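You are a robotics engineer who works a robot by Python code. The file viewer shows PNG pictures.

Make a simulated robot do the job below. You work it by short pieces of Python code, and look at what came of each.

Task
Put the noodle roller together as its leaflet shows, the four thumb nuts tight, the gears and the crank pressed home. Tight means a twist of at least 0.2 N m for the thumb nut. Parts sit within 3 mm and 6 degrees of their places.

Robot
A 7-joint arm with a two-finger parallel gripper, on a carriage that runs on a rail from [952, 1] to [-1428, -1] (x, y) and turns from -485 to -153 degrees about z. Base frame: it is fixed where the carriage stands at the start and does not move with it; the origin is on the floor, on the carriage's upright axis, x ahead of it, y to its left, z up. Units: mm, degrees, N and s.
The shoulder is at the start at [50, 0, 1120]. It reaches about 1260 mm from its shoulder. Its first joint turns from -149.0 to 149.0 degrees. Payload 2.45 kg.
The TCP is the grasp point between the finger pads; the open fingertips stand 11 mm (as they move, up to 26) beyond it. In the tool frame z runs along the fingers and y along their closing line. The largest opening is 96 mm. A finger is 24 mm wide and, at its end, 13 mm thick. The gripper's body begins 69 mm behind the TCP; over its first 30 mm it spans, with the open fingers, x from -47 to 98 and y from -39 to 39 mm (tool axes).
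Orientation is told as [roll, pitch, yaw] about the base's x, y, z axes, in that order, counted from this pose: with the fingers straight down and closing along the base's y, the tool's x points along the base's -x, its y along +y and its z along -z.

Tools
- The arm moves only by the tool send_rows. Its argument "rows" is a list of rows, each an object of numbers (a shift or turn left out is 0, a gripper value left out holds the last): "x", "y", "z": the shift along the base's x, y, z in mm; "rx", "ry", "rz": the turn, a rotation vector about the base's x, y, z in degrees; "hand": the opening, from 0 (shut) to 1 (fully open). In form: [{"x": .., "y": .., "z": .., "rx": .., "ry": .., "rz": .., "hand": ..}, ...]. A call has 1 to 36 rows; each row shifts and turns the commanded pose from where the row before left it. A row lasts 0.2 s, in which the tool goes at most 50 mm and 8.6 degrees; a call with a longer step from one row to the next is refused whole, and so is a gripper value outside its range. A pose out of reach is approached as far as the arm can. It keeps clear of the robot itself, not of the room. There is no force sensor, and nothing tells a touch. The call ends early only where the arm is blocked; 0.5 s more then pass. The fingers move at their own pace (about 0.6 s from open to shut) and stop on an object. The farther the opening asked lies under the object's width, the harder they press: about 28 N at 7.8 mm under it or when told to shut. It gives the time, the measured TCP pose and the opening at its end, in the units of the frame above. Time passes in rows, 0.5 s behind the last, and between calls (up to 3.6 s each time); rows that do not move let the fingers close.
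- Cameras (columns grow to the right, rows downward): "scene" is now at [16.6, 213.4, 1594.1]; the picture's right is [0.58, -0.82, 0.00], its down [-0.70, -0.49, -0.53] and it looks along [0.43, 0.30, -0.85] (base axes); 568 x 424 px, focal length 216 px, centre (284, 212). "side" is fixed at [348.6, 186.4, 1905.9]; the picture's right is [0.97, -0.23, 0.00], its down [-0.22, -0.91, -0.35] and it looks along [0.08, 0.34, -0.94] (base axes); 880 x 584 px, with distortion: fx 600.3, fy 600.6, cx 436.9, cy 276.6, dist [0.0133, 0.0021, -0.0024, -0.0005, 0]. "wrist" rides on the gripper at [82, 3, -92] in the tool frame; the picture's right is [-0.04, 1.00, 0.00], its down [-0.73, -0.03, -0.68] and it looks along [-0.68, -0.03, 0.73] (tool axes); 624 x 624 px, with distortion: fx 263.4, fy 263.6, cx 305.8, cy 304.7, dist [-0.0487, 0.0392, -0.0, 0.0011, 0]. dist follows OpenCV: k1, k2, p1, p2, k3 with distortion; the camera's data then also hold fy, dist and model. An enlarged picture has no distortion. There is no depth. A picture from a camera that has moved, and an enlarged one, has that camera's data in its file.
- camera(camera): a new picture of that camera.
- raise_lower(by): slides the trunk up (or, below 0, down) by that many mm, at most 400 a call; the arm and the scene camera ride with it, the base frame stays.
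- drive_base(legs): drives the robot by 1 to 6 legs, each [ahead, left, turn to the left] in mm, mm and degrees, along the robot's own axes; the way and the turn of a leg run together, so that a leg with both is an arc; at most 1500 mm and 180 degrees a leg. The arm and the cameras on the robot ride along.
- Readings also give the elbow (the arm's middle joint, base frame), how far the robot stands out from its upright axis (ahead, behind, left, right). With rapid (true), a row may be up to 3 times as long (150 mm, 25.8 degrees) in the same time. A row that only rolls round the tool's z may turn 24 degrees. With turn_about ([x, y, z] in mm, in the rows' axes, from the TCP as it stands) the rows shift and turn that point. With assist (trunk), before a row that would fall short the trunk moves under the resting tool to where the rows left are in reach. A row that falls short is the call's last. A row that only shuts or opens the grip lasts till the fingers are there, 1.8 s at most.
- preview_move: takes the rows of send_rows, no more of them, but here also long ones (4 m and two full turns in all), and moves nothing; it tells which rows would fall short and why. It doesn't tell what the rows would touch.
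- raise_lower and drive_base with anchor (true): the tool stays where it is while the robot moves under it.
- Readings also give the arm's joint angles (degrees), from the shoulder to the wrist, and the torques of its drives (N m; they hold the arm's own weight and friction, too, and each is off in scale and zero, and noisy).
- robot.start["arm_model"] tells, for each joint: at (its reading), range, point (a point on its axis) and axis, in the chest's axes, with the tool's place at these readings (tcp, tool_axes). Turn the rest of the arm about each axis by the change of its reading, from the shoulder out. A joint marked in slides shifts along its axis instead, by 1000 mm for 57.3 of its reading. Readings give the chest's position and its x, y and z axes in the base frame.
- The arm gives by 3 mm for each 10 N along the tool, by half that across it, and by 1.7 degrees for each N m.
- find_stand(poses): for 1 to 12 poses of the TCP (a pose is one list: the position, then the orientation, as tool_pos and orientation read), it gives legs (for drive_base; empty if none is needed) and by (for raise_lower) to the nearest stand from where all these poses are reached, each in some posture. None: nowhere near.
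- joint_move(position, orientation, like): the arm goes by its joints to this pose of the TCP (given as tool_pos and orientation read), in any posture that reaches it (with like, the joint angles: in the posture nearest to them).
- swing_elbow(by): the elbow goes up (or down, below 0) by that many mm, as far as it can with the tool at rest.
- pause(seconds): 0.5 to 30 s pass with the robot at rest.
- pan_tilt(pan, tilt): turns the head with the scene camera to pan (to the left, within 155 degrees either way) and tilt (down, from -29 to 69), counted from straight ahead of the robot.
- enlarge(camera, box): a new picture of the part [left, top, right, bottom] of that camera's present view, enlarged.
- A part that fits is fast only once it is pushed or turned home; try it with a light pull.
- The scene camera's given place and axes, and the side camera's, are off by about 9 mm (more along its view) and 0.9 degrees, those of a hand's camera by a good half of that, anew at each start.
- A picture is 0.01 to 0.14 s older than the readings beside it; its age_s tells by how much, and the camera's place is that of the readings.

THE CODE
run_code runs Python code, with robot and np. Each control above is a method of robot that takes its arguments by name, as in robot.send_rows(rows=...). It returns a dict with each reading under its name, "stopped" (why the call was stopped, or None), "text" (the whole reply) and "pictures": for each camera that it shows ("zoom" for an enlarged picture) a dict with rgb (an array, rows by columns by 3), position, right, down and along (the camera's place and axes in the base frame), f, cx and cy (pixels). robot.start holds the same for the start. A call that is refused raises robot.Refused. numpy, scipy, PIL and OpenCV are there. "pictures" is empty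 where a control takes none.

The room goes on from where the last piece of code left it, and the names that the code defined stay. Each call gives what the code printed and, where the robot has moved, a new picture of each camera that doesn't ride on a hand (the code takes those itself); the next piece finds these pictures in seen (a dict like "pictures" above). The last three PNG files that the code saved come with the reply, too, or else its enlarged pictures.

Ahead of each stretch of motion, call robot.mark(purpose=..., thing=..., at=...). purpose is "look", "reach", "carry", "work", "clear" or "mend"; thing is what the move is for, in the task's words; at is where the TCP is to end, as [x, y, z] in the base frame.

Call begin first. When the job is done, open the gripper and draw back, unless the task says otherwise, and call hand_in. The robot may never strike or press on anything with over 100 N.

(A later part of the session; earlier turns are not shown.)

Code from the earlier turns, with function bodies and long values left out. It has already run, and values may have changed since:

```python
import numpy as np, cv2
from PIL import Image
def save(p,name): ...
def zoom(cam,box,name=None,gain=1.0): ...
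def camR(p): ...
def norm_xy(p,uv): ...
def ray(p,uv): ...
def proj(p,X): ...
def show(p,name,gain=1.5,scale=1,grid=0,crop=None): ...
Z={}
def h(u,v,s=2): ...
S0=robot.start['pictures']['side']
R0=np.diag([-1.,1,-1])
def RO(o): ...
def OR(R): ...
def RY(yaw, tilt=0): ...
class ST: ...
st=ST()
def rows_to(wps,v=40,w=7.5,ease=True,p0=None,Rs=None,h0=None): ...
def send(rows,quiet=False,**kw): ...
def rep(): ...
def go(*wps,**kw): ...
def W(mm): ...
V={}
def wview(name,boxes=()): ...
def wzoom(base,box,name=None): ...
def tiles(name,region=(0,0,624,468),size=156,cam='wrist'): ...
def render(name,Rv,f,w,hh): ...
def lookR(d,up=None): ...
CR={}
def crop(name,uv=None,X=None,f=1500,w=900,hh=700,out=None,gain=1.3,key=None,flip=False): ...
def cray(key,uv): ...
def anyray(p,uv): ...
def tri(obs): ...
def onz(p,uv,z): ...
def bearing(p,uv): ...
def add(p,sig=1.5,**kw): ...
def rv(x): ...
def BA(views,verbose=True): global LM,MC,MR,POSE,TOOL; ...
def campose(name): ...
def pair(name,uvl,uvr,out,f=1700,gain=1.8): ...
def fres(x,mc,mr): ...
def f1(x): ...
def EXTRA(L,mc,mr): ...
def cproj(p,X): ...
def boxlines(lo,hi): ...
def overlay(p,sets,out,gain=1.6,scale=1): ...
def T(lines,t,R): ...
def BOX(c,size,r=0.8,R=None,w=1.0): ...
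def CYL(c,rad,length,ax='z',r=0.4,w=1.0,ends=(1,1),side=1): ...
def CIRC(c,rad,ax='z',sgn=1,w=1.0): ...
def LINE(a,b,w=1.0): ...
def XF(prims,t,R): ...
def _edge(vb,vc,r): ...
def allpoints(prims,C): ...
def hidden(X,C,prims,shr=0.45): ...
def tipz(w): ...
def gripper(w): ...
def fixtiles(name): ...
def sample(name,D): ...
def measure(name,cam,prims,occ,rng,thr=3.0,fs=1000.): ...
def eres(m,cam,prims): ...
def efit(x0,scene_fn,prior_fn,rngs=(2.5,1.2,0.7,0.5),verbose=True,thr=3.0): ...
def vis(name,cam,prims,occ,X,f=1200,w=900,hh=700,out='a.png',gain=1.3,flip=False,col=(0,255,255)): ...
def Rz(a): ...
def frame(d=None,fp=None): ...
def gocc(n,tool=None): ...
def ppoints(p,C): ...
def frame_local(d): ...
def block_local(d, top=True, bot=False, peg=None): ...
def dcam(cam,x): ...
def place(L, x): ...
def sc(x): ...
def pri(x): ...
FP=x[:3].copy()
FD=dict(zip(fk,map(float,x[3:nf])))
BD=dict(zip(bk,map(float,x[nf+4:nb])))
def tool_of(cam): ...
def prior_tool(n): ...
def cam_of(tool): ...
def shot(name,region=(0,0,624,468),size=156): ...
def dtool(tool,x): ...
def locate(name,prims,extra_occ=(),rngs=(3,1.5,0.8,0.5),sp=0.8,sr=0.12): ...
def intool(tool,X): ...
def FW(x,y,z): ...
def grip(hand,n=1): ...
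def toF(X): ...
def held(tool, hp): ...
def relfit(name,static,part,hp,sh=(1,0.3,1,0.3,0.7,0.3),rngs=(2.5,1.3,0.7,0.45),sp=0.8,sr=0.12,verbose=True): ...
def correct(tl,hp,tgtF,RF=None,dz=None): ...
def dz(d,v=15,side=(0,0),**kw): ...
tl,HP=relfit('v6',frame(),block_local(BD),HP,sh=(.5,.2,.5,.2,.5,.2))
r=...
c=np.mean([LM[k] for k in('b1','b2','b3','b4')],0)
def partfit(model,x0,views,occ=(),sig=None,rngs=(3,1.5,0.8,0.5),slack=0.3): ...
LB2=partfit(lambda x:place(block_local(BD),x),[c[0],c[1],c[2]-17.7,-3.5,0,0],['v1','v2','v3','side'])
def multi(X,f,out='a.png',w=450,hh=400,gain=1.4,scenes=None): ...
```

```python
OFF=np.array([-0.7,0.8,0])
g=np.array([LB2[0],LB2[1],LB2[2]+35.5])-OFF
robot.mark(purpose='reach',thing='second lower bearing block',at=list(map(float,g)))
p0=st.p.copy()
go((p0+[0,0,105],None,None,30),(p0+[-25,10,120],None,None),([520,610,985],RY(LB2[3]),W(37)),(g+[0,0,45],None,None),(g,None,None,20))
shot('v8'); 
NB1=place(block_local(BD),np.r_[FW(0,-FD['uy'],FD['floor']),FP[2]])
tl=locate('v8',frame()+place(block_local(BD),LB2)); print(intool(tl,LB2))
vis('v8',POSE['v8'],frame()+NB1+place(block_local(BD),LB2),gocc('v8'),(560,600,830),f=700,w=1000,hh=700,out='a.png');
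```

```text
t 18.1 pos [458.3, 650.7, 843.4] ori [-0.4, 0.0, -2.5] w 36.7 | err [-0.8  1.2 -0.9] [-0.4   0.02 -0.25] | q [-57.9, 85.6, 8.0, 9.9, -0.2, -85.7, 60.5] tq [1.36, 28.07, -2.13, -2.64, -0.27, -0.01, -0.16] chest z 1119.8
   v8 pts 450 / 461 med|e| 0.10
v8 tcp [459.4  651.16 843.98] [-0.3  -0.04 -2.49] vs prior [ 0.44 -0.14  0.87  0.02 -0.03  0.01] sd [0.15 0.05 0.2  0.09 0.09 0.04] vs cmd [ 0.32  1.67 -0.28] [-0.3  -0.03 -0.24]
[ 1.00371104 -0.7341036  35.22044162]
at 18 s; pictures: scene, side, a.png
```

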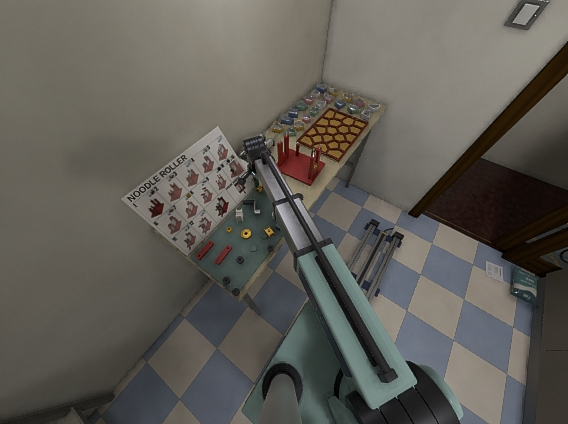

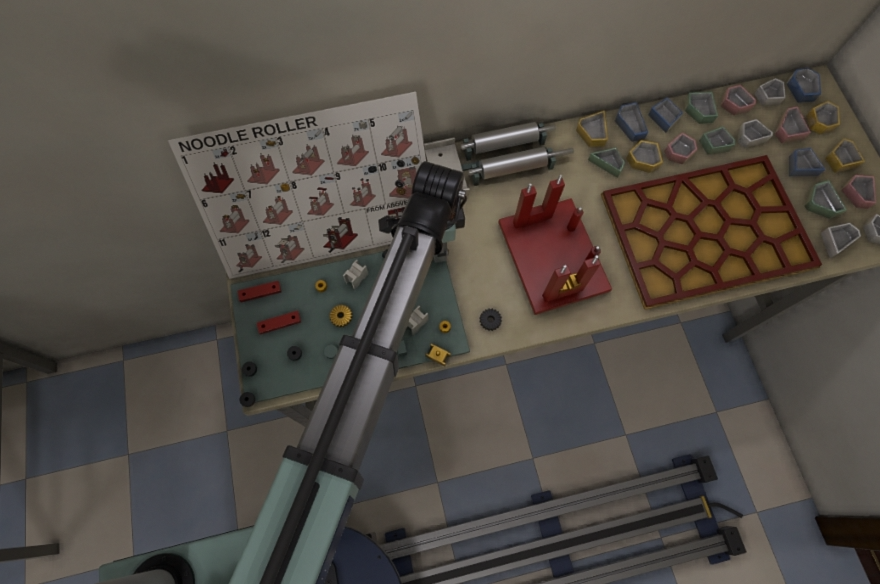

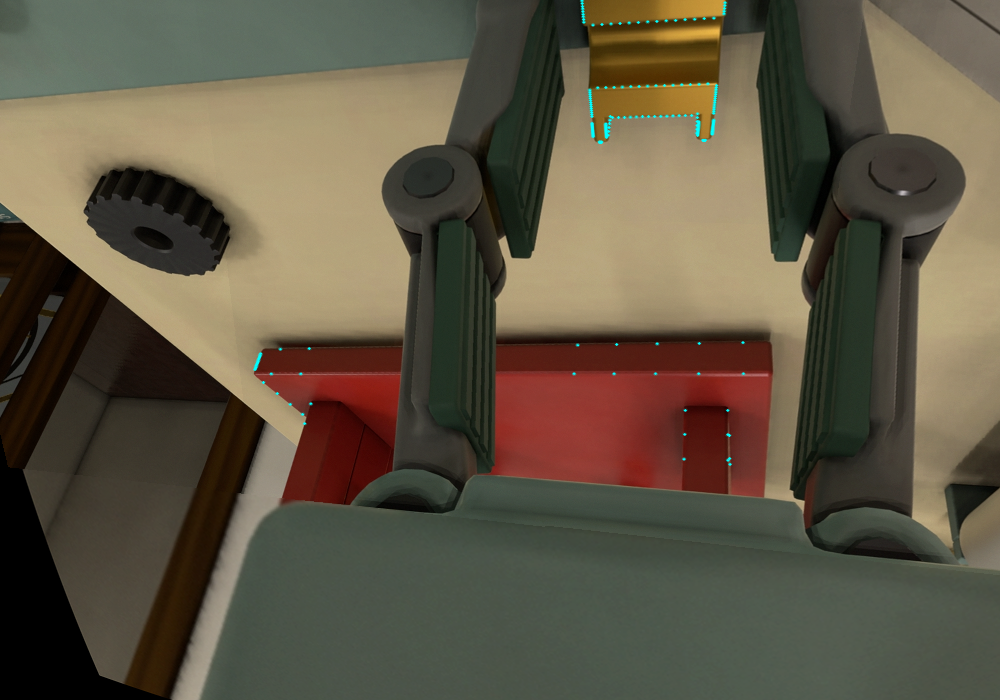

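```python
grip(0)
HP=(intool(tl,LB2)*[1,0,1],R0.T@np.eye(3))
OFF=np.array([-0.5,0.7,0])
tgt=FW(1.0,FD['uy'],993)-OFF
robot.mark(purpose='carry',thing='second lower bearing block',at=list(map(float,FW(0,FD['uy'],897))))
p0=st.p.copy()
go((p0+[0,-2,45],None,None,30),([520,650,1000],None,None),([595,660,1027],RY(FP[2]),None),([tgt[0]-6,tgt[1],1024],None,None),(tgt,None,None,20))
shot('v9'); tl,HP=relfit('v9',frame()+NB1,block_local(BD),HP)
vis(*st.scene,FW(0,20,900),f=600,w=1000,hh=700,out='a.png');
```

```text
t 18.8 pos [458.2, 650.7, 843.4] ori [-0.3, 0.0, -2.5] w 24.0 | err [-0.9  1.2 -0.9] [-0.3   0.01 -0.25] | q [-57.9, 85.6, 8.0, 9.9, -0.2, -85.7, 60.4] tq [1.74, 28.01, -1.97, -2.12, -0.27, -0.11, -0.13] chest z 1119.8
t 21.5 pos [661.3, 666.2, 993.3] ori [0.0, -0.1, 3.9] w 24.0 | err [-0.2 -0.3  0.3] [ 0.01 -0.1  -0.21] | q [-47.5, 95.7, 12.0, 13.7, 0.0, -95.5, 43.6] tq [1.78, 34.36, 2.97, 3.04, -0.28, 0.02, -0.11] chest z 1119.8
   v9 pts 1207 / 1274 med|e| 0.11
v9 tcp [660.83 666.25 994.45] [ 0.02 -0.28  3.86] vs prior [-0.21 -0.49  0.79 -0.04 -0.16 -0.1 ] vs cmd [-0.65 -0.27  1.45] [ 0.04 -0.28 -0.25]
  in hand [ 0.86 -0.08 35.3 ] change [-0.14 -0.08  0.08 -0.03  0.26 -0.11] sd [0.13 0.06 0.15 0.03 0.04 0.04 0.21 0.07 0.24 0.22 0.29 0.12]
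  part in frame [  0.09  80.83 959.14] [ 0.05 -0.02 -0.14]
at 22 s; pictures: scene, side, a.png
```

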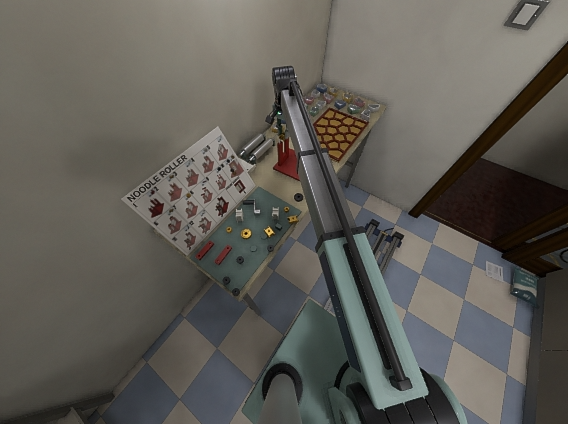

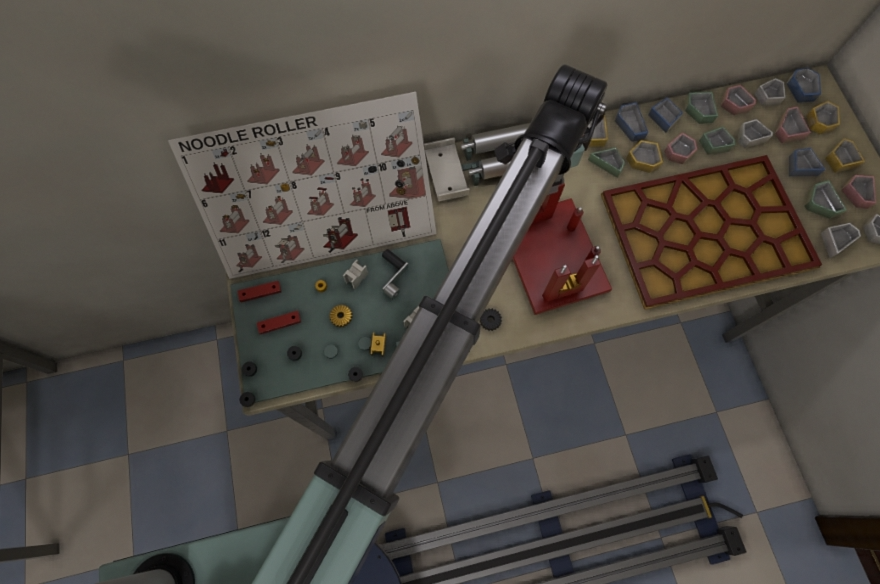

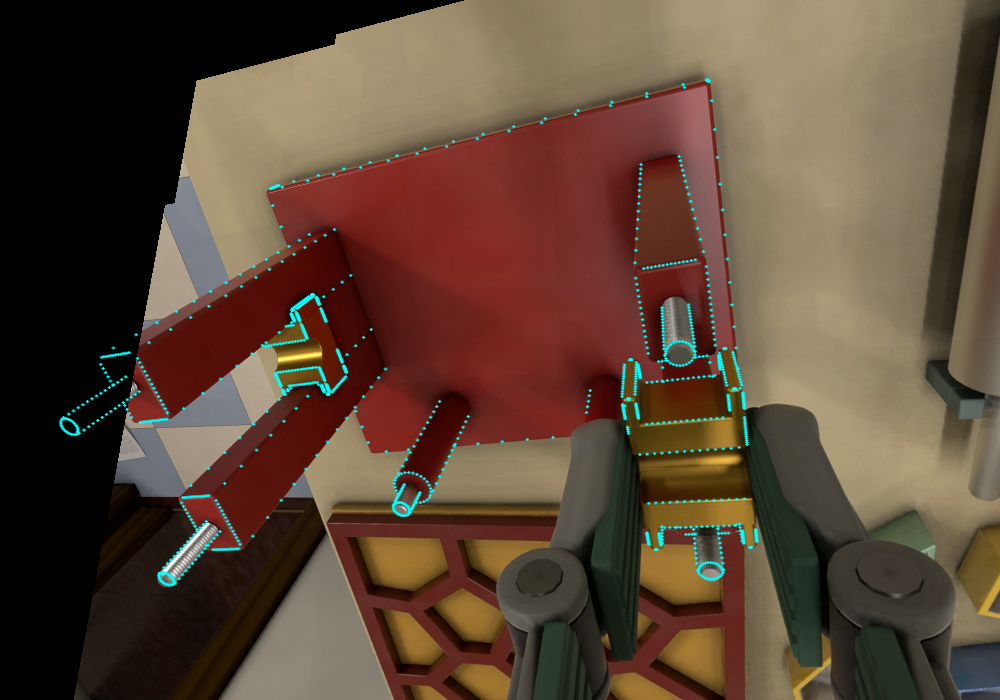

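```python
def free(r,tq0,tol=3.0):
    ok=(r['stopped'] is None) and tq0-r['joint torques'][1]<tol and r['tool_pos'][2]-st.p[2]<3.2
    if not ok: print('NOT FREE')
    return ok
tq0=st.last['joint torques'][1]
p1,R1=correct(tl,HP,(0,FD['uy'],955.5))
r=go((p1,R1,None,10),(p1+[0,0,-10],None,None,5),ease=False)
shot('v10',(150,60,470,400)); tl,HP=relfit('v10',frame()+NB1,block_local(BD),HP,sh=(.5,.2,.5,.2,.5,.2))
if free(r,tq0):
    e=FW(0,FD['uy'],0)-held(tl,HP)[0]
    r=dz(898.6-tl[0][2],v=20,side=e[:2]*0.7)
    shot('v11',(0,60,624,400)); locate('v11',frame()+NB1); show(V['v11'],'a.png',1.3,1)
```

```text
t 22.5 pos [660.5, 666.9, 979.9] ori [-0.1, -0.1, 3.9] w 24.0 | err [-0.8 -0.7  0.5] [-0.04 -0.12 -0.35] | q [-47.6, 94.8, 12.0, 13.7, -0.1, -94.8, 43.6] tq [-0.23, 33.99, 4.06, 3.8, -0.01, 0.29, -0.12] chest z 1119.8
   v10 pts 688 / 733 med|e| 0.09
v10 tcp [661.06 667.82 980.4 ] [-0.06 -0.16  3.84] vs prior [ 0.33 -0.11  0.37  0.01 -0.04 -0.06] vs cmd [-0.27  0.25  1.04] [ 0.   -0.18 -0.41]
  in hand [ 0.73 -0.05 35.45] change [-0.14  0.02  0.15 -0.01 -0.08  0.  ] sd [0.18 0.05 0.22 0.05 0.06 0.04 0.19 0.05 0.22 0.17 0.27 0.11]
  part in frame [  0.49  82.35 944.94] [-0.02  0.02 -0.16]
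t 24.2 pos [660.9, 666.6, 897.1] ori [-0.1, -0.3, 4.2] w 24.0 | err [-0.1 -0.6 -0.5] [-0.02 -0.32 -0.05] | q [-47.6, 89.6, 11.9, 13.5, -0.3, -89.4, 43.4] tq [2.94, 34.09, 1.42, 1.41, -0.56, 0.23, -0.11] chest z 1119.8
   v11 pts 498 / 520 med|e| 0.15
v11 tcp [660.52 667.07 897.5 ] [-0.15 -0.28  4.13] vs prior [-0.18  0.25  0.06 -0.09  0.01 -0.08] sd [0.18 0.05 0.14 0.04 0.07 0.05] vs cmd [-0.49 -0.12 -0.06] [-0.08 -0.3  -0.12]
at 24 s; pictures: scene, side, a.png
```

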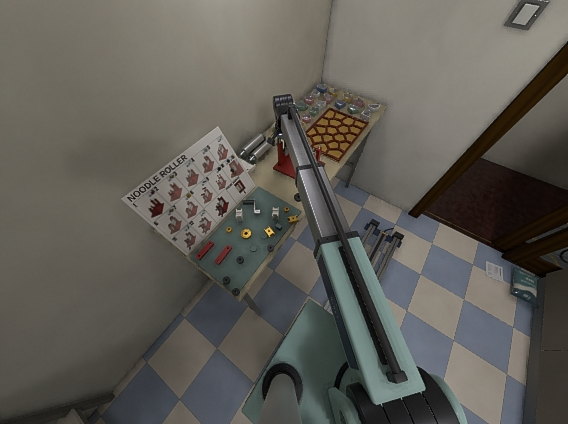

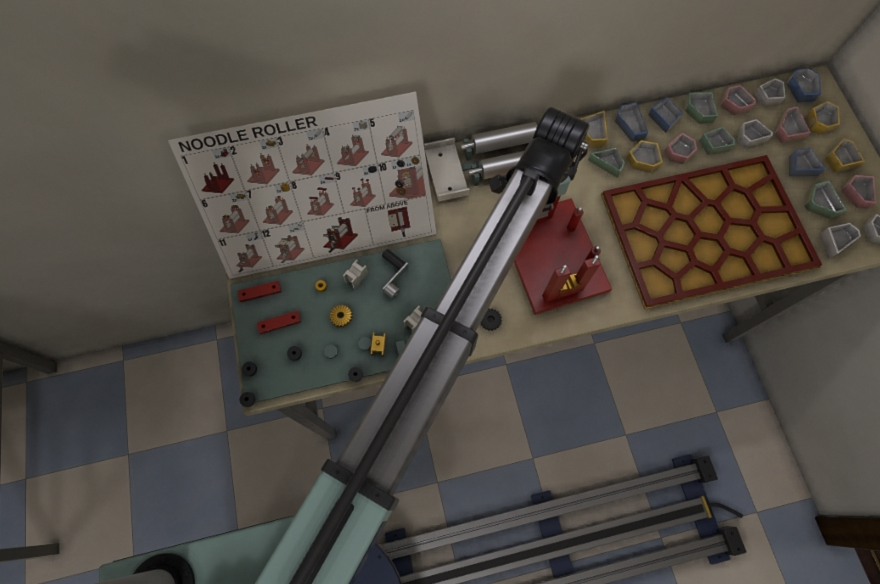

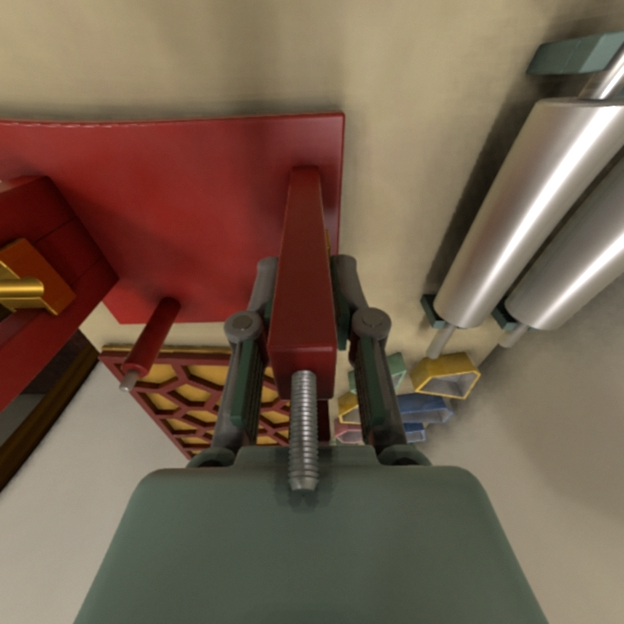

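```python
robot.mark(purpose='clear',thing='second lower bearing block',at=list(map(float,FW(0,FD['uy'],1010))))
grip(W(36))
NB2=place(block_local(BD),np.r_[FW(0,FD['uy'],FD['floor']),FP[2]])
def roller_local(R,Lb,rs,a,b):
    # axis along local x, origin at the body's centre; short end at -x
    return [CYL((0,0,0),R,Lb,'x',r=1.0),CYL((-Lb/2-a/2+1,0,0),rs,a+2,'x',r=1.2,ends=(1,0)),CYL((Lb/2+b/2-1,0,0),rs,b+2,'x',r=1.2,ends=(0,1))]
for k,uv in dict(b1a=(336,317),b1b=(695,247),s1a=(270,331),s1b=(843,213),b2a=(296,178),b2b=(645,110),s2a=(229,192),s2b=(743,88)).items():
    nm,d,f=bearing(Z['s_roll'],uv); o,Rc=POSE['side']; d=Rc@d; print(k,(o+d*(835-o[2])/d[2]).round(1))
def cray(key,uv):
    c=CR[key] if isinstance(key,str) else key
    o,Rc=campose(c['view']); d=Rc@c['Rv']@np.array([(uv[0]-c['cx'])/c['f'],(uv[1]-c['cy'])/c['f'],1]); return o,d/np.linalg.norm(d)
def anyray(p,uv):
    nm,d,f=bearing(p,uv); o,Rc=campose(nm); return o,Rc@d
print(tri([(Z['s_roll'],(843,213)),(V['v11'],(432,356))]),tri([(Z['s_roll'],(743,88)),(V['v11'],(505,344))]))
print(tri([(Z['s_roll'],(270,331)),(Z['c_t'],h(364,478))]),tri([(Z['s_roll'],(229,192)),(Z['c_t'],h(247,413))]))
```

```text
t 24.8 pos [660.6, 666.3, 897.1] ori [0.0, -0.2, 4.3] w 35.7 | err [-0.4 -0.9 -0.5] [ 0.07 -0.21  0.05] | q [-47.6, 89.6, 11.9, 13.5, -0.2, -89.6, 43.2] tq [5.87, 33.94, 1.11, 0.75, -0.68, 0.03, -0.17] chest z 1119.8
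b1a [585.5 794.6 835. ]
b1b [725.1 792.  835. ]
s1a [560.  794.6 835. ]
s1b [784.  793.1 835. ]
b2a [586.5 856.8 835. ]
b2b [724.5 854.8 835. ]
s2a [560.1 856.8 835. ]
s2b [764.1 855.4 835. ]
(array([784.50134263, 794.40942156, 833.64701307]), [0.54, 0.54]) (array([764.40203172, 857.19672603, 833.21617893]), [0.71, 0.71])
(array([560.5461322 , 795.62004483, 832.58121446]), [0.28, 0.28]) (array([560.08996916, 857.46318604, 834.61088077]), [0.38, 0.38])
at 25 s; pictures: scene, side
```

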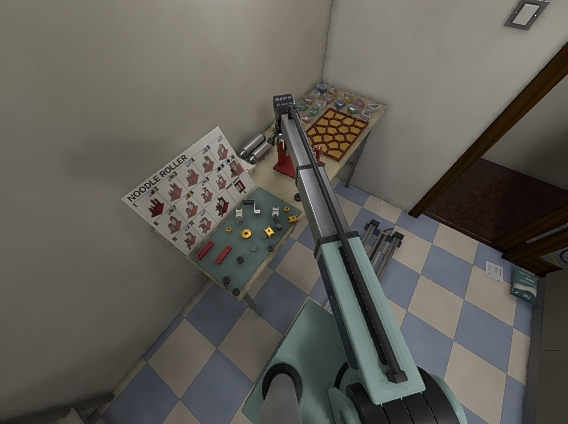

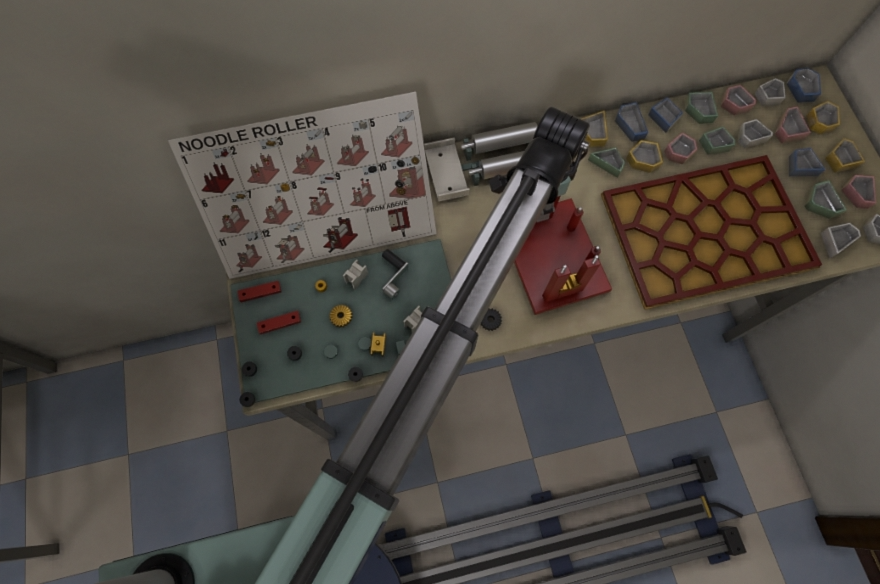

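```python
def stands(y):
    return [BOX((x_,y+s*12,820),(10,11,42),w=0) for x_ in(575,735) for s in(-1,1)]+[BOX((x_,y,813),(10,34,26),w=0) for x_ in(575,735)]
def m2(x):
    return place(roller_local(x[8],x[9],x[10],x[11],x[12]),x[:4])+place(roller_local(x[8],x[9],x[10],x[11],x[13]),x[4:8])
occ=[dict(p,w=0) for p in frame()]+stands(795)+stands(857)
xr=partfit(m2,[655.3,795,833.5,-0.3,655.3,857.3,833.5,-0.1,21,138,6,26,60,40],['v9','v11','v1','side','scene'],occ=occ,sig=[2,2,2,1]*2+[1.5,2,.5,2,2,2])
multi([670,826,833],2.6,w=640,hh=400,scenes=[st.scenes[i] for i in(0,1,3,4)])
# wall foot
for uv in [(700,62),(860,32)]: print(onz(Z['s_roll'],uv,800))
print(robot.find_stand(poses=[[655,857,850,0,0,0],[655,795,850,0,0,0]])['text'])
```

```text
v9 pts 226 / 252 med|e| 0.07
   v11 pts 146 / 156 med|e| 0.10
   v1 pts 169 / 182 med|e| 0.13
   side pts 267 / 277 med|e| 0.28
   scene pts 262 / 265 med|e| 0.20
fit [655.04 795.53 832.19  -0.08 655.09 858.31 832.17  -0.1   19.97 136.32   5.94  27.39  61.09  41.34] sd [0.22 0.3  0.34 0.04 0.23 0.36 0.35 0.06 0.04 0.2  0.05 0.11 0.23 0.26] slack [-0.  -0.1 -0.2 -0.3  0.2  0.3  0.3 -0.1 -0.   0.1  0.1  0.1 -0.3 -0.4 -0.5]
[764.56137274 892.82050805 800.        ]
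[831.0196794  891.35980243 800.        ]
legs: [[374.4, 0.2, 0.0]]
by: 0.0
at 25 s; pictures: scene, side, a.png
```

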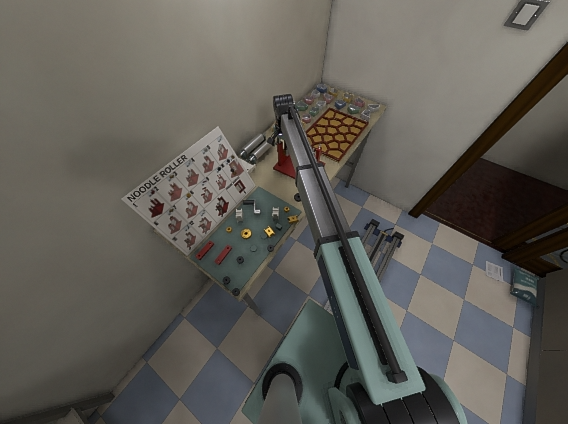

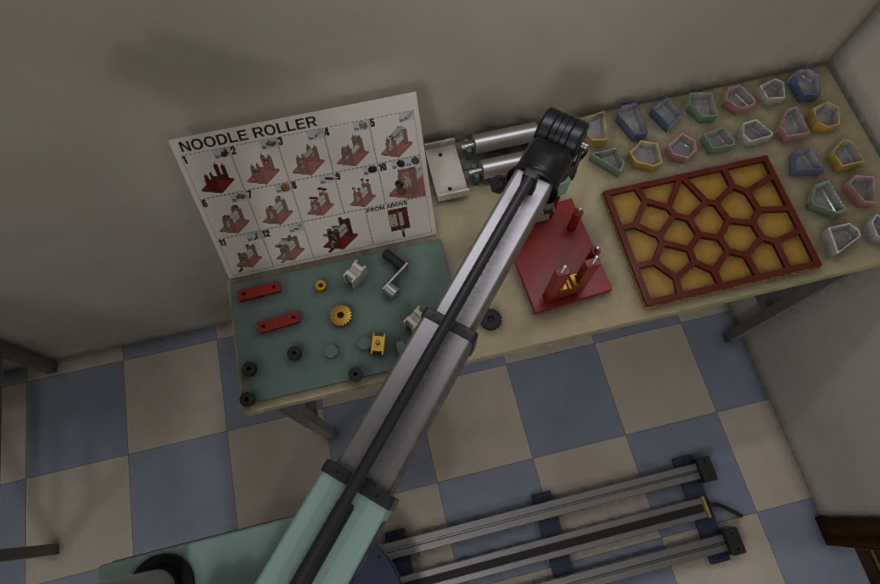

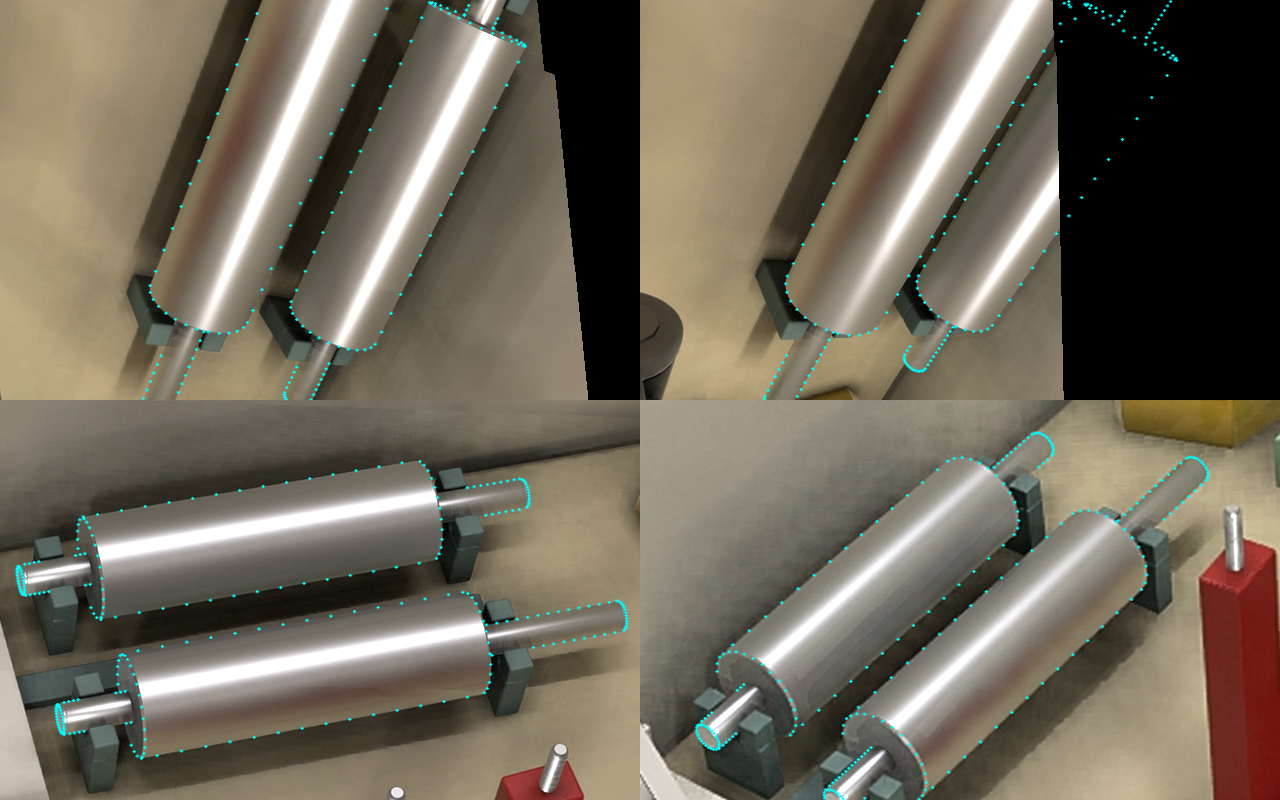

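```python
R1P=xr[:4].copy(); R2P=xr[4:8].copy(); RL1=roller_local(20,136.3,6,27.4,61.1); RL2=roller_local(20,136.3,6,27.4,41.3)
for uv in [(60,357),(130,341),(228,321)]: print('wall foot',onz(S0,uv,0).round(0))
for uv in [(170,395),(100,425)]: pass
for uv in [(200,262+30),(115,405)]: print('scene',onz(V['scene'],uv,0).round(0))
print('leaf TL',tri([(S0,(168.5,139)),(V['scene'],(121,198))]),'TR',tri([(S0,(415.5,91.5)),(V['scene'],(218,126))]))
print('leaf BR',tri([(S0,(436,234)),(V['scene'],(255.5,186.5))]),'BL',tri([(S0,(231,278)),(V['scene'],(196,258))]))
p=zoom('side',[130,250,300,400]); show(p,'a.png',1.9); Z['wall']=p
crop('v9',X=(700,900,820),f=600,w=900,hh=700,out='b.png');
```

```text
wall foot [-735.  909.    0.]
wall foot [-514.  911.    0.]
wall foot [-196.  904.    0.]
scene [-58. 890.   0.]
scene [-758.  831.    0.]
leaf TL (array([  48.64960091,  841.02919474, 1064.19013792]), [0.64, 0.64]) TR (array([ 465.59342566,  838.14068732, 1065.42833853]), [0.28, 0.28])
leaf BR (array([465.08863666, 690.82693197, 798.81683154]), [0.24, 0.24]) BL (array([ 56.5768463 , 671.11257642, 807.85257858]), [16.75, 16.75])
at 25 s; pictures: a.png, b.png
```

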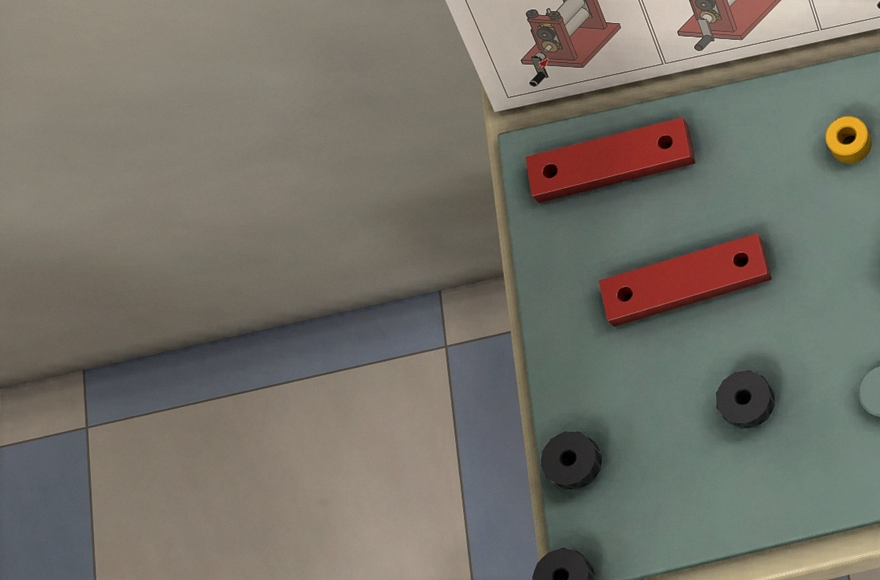

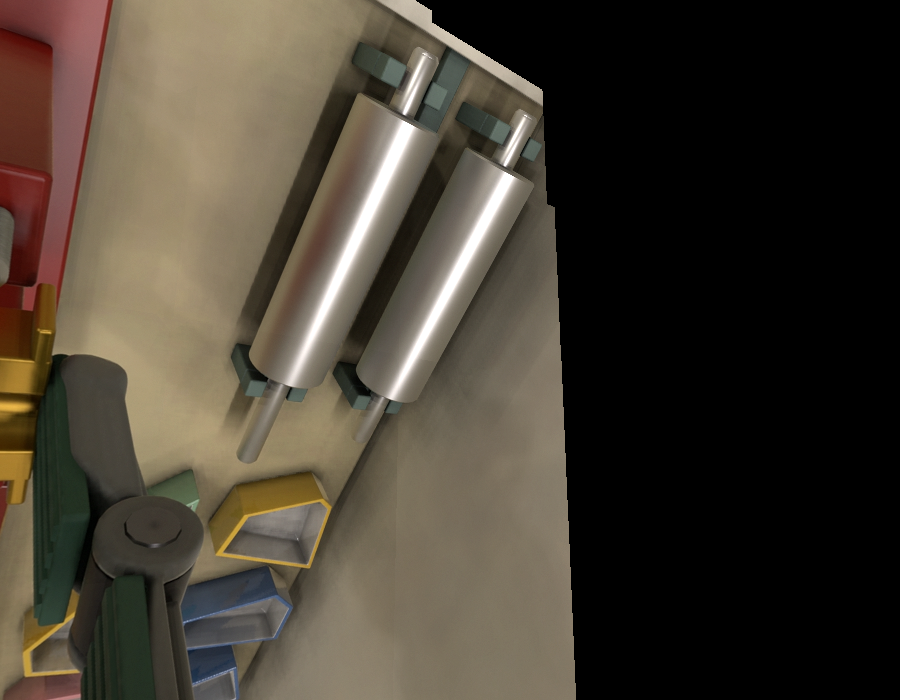

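```python
OFF=np.array([-0.5,0.3,0.3])
g=np.array([657.5,795.5,848.0])-OFF
robot.mark(purpose='reach',thing='long-shafted roller',at=list(map(float,g)))
p0=st.p.copy()
go((p0+[0,0,88],None,None,30),(p0+[-2,30,100],None,W(45)),(g+[0,-15,105],RY(0),W(50)),(g+[0,0,75],None,None),(g+[0,0,38],None,None,25))
shot('v12'); ROL=place(RL1,R1P)+place(RL2,R2P)
tl=locate('v12',frame()+NB1+NB2+ROL,stands(795.5)+stands(858.3)); print(intool(tl,R1P))
vis('v12',POSE['v12'],frame()+NB1+NB2+ROL,gocc('v12'),(660,770,850),f=480,w=1000,hh=700,out='a.png');
```

```text
t 27.4 pos [657.5, 794.9, 884.9] ori [-0.1, -0.1, 0.1] w 49.5 | err [-0.5 -0.3 -0.8] [-0.1 -0.1  0.1] | q [-52.6, 89.0, 14.8, 16.3, -0.1, -89.0, 52.5] tq [1.59, 37.98, -0.18, -0.06, -0.19, 0.02, -0.2] chest z 1119.8
   v12 pts 561 / 603 med|e| 0.09
v12 tcp [658.15 794.67 885.96] [-0.05 -0.    0.07] vs prior [ 0.77 -0.89  0.98  0.06  0.08 -0.05] sd [0.08 0.09 0.08 0.06 0.07 0.02] vs cmd [ 0.15 -0.53  0.26] [-0.05 -0.    0.07]
[ 3.10800229  0.90784405 53.76490002]
at 27 s; pictures: scene, side, a.png
```

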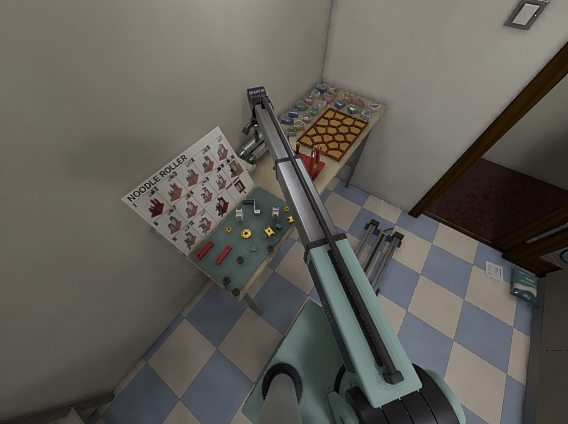

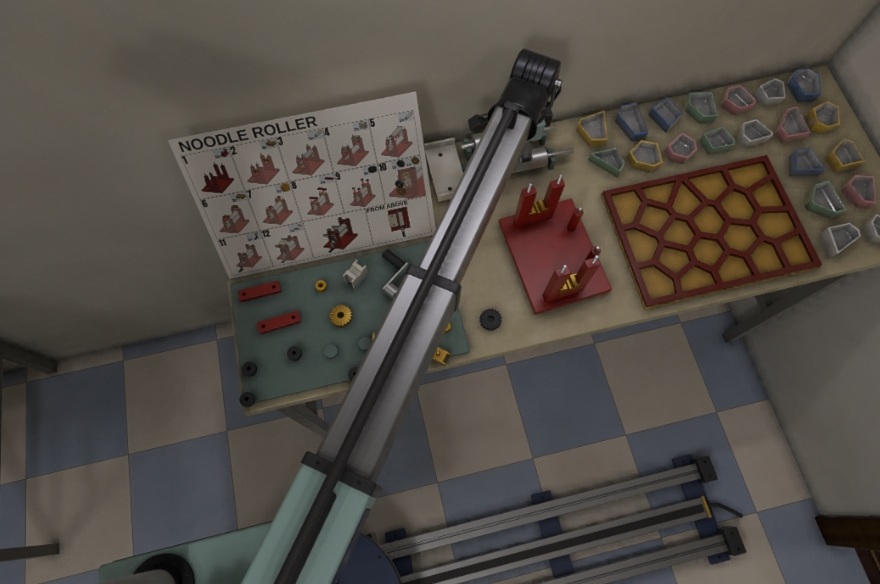

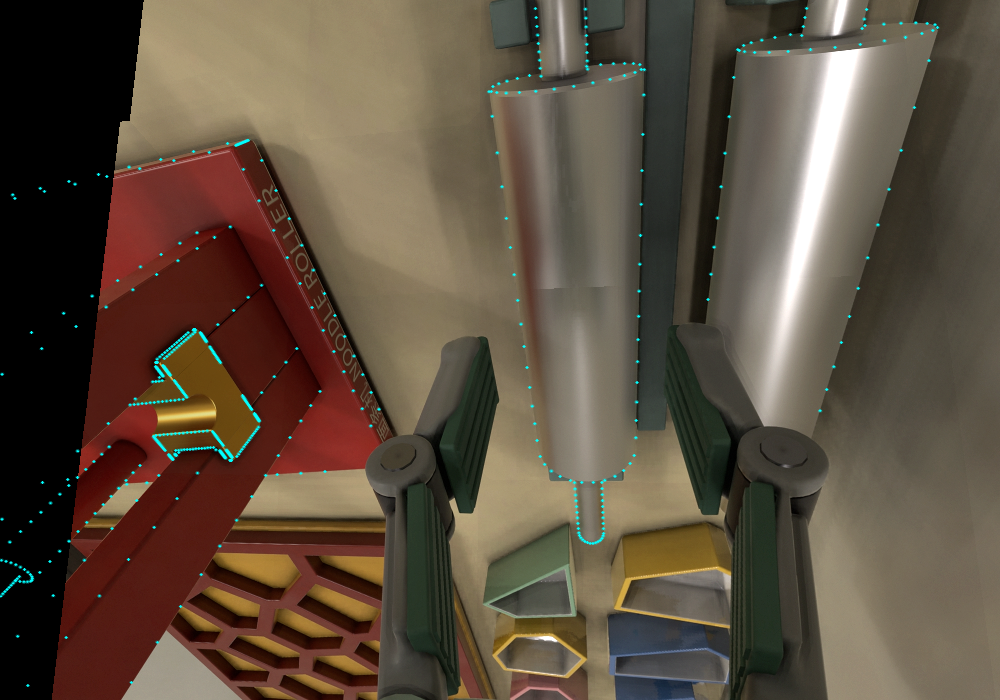

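```python
dz(-38,v=20,side=(-0.5,0.8))
grip(0)
robot.mark(purpose='carry',thing='long-shafted roller',at=list(map(float,FW(0,0,894))))
dz(45,v=20)
shot('v13',(100,0,624,468))
HP=(np.array([2.6,0,15.8]),R0.T.copy())
tl,HP=relfit('v13',frame()+NB1+NB2+place(RL2,R2P),RL1,HP,sh=(1,.4,1.5,.01,2,.4))
vis(*st.scene,held(tl,HP)[0],f=450,w=700,hh=800,out='a.png');
```

```text
t 28.4 pos [658.6, 796.5, 848.3] ori [-0.1, -0.1, 0.1] w 49.5 | err [1.1 0.5 0.6] [-0.1 -0.1  0.1] | q [-52.7, 86.8, 14.8, 16.3, -0.1, -86.8, 52.6] tq [1.6, 37.5, -1.39, -1.72, -0.24, -0.03, -0.16] chest z 1119.8
t 29.5 pos [658.6, 796.0, 848.0] ori [-0.2, -0.1, 0.1] w 39.1 | err [1.1 0.  0.3] [-0.2 -0.1  0.1] | q [-52.7, 86.8, 14.8, 16.3, -0.2, -86.9, 52.6] tq [1.3, 38.13, -1.57, -1.48, -0.19, -0.01, -0.08] chest z 1119.8
t 30.8 pos [657.7, 797.0, 891.9] ori [-0.2, -0.1, 0.1] w 39.1 | err [ 0.2  1.  -0.8] [-0.2 -0.1  0.1] | q [-52.7, 89.3, 14.8, 16.3, -0.2, -89.4, 52.7] tq [1.47, 44.77, -0.02, -0.12, -0.22, -0.06, -0.15] chest z 1119.8
   v13 pts 318 / 346 med|e| 0.04
v13 tcp [657.25 796.77 891.27] [-0.19 -0.06  0.08] vs prior [-0.36 -0.72 -0.51 -0.02  0.03 -0.02] vs cmd [-0.25  0.77 -1.43] [-0.19 -0.06  0.08]
  in hand [ 2.47 -0.01 15.88] change [-0.13 -0.01  0.08  0.    0.11  0.11] sd [0.12 0.16 0.12 0.09 0.09 0.04 0.16 0.05 0.28 0.01 0.17 0.03]
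  part in frame [  4.12 211.44 875.38] [-0.19  0.04 -4.13]
at 31 s; pictures: scene, side, a.png
```

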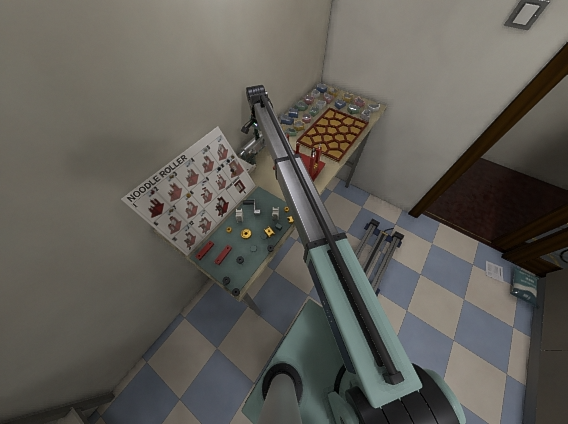

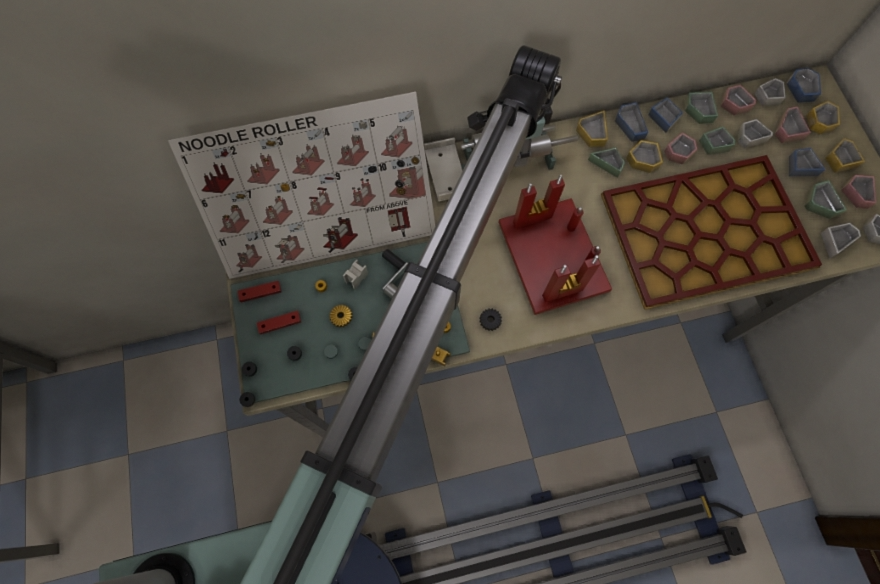

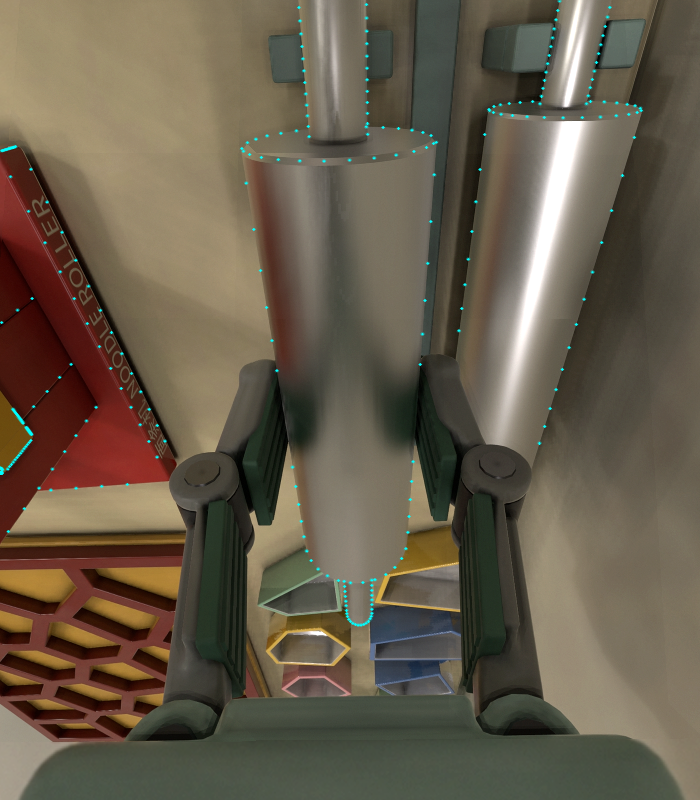

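```python
OFF=np.array([-0.3,0.3,-1.0])
yaw=FP[2]+90
def tcp_for(partF,Rtool,hp): return FW(*partF)-Rtool@hp[0]
tgt=tcp_for((0,0,905),RY(yaw),HP)-OFF
p0=st.p.copy()
go((p0+[0,-5,95],None,None,35),([660,750,1030],RY(15),None),([tgt[0],tgt[1]+10,1032],RY(yaw-6),None),([tgt[0],tgt[1],1020],RY(yaw),None),(tgt,None,None,28),v=35,w=7)
shot('v14')
tl,HP=relfit('v14',frame()+NB1+NB2,RL1,HP,sh=(1,.4,1.5,.01,2,.4))
vis(*st.scene,held(tl,HP)[0]+[0,-25,0],f=430,w=900,hh=800,out='a.png');
```

```text
t 35.4 pos [665.6, 586.0, 919.2] ori [0.0, -0.1, 93.7] w 39.1 | err [-0.4 -1.7 -2.7] [ 0.1   0.01 -0.41] | q [-43.6, 91.2, 10.5, 11.8, 0.0, -91.0, -50.1] tq [1.68, 36.41, 0.75, 0.49, -0.26, 0.07, -0.1] chest z 1119.8
   v14 pts 673 / 804 med|e| 0.10
v14 tcp [666.19 586.57 919.98] [-0.01 -0.14 93.89] vs prior [ 0.82  0.03  0.35  0.08 -0.    0.14] vs cmd [ 0.23 -1.1  -1.9 ] [ 0.14  0.   -0.22]
  in hand [ 2.43 -0.   15.76] change [-0.04  0.01 -0.13 -0.    0.12  0.  ] sd [0.07 0.03 0.17 0.04 0.07 0.04 0.12 0.05 0.27 0.01 0.16 0.04]
  part in frame [  0.42  -1.36 904.22] [-0.01  0.09 89.67]
at 35 s; pictures: scene, side, a.png
```

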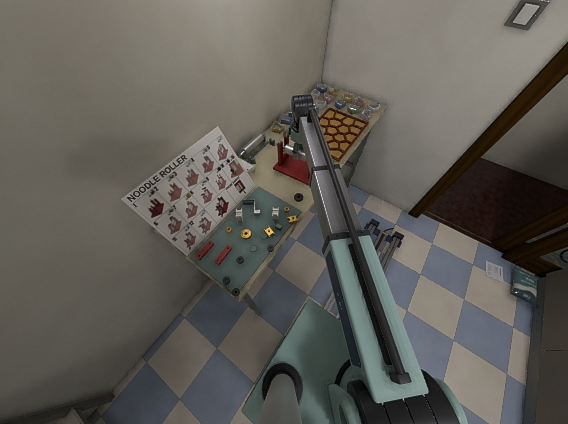

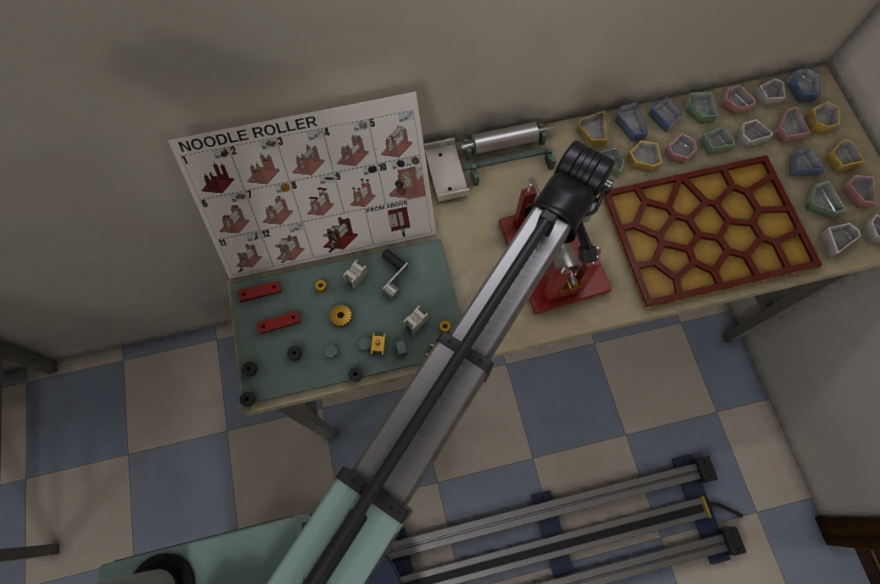

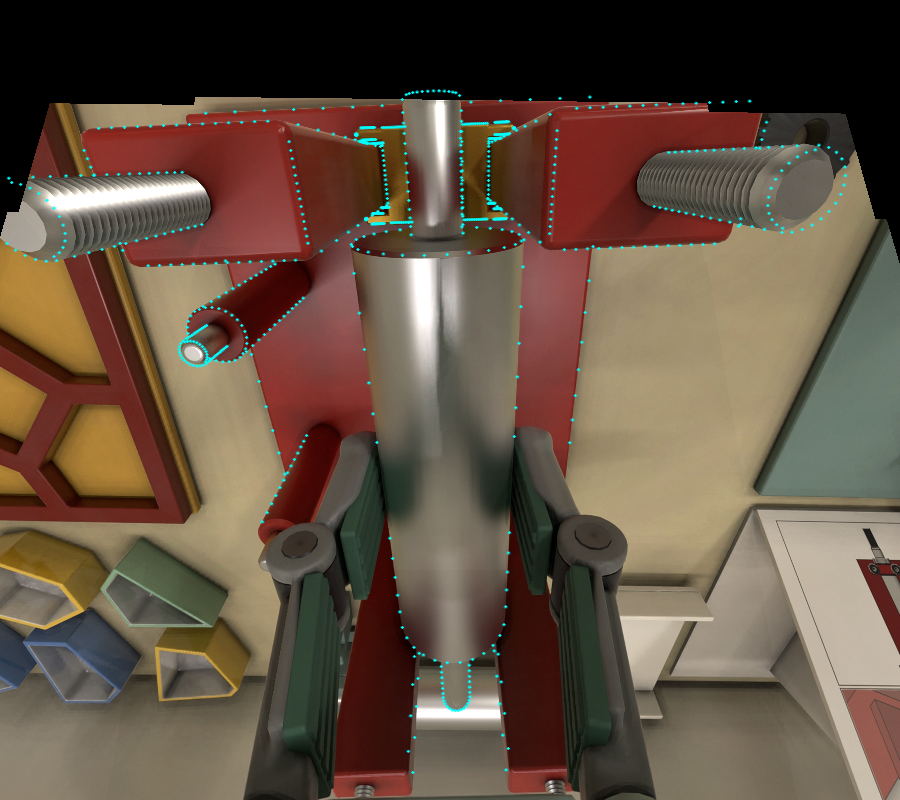

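```python
Rr=Rz(90)
p1,R1=correct(tl,HP,(0,0,900),Rr)
go((p1,R1,None,8),(p1+[0,0,-23.3],None,None,9),ease=False)
shot('v15',(100,0,520,468))
tl,HP=relfit('v15',frame()+NB1+NB2,RL1,HP,sh=(1,.4,1.5,.01,2,.4))
show(V['v15'],'a.png',1.3,1.2)
```

```text
t 36.5 pos [664.8, 589.4, 903.5] ori [-0.4, -0.4, 94.1] w 39.1 | err [-0.6  0.4  9.1] [ 0.34 -0.38 -0.34] | q [-43.7, 89.9, 10.6, 11.8, 0.2, -89.5, -50.4] tq [0.24, 18.78, 0.76, 0.4, -0.1, -0.11, -0.16] chest z 1120.0
   v15 pts 552 / 667 med|e| 0.15
v15 tcp [665.36 588.68 903.02] [-0.38 -0.56 94.23] vs prior [ 0.47 -1.08 -0.15  0.15 -0.04  0.12] vs cmd [-0.07 -0.28  8.65] [ 0.5  -0.35 -0.21]
  in hand [ 2.74 -0.21 13.97] change [ 0.31 -0.2  -1.78  0.   -4.37 -0.11] sd [0.06 0.04 0.21 0.06 0.08 0.03 0.15 0.07 0.47 0.01 0.47 0.05]
  part in frame [  0.05   0.6  889.02] [-0.38 -4.7  90.15]
at 37 s; pictures: scene, side, a.png
```

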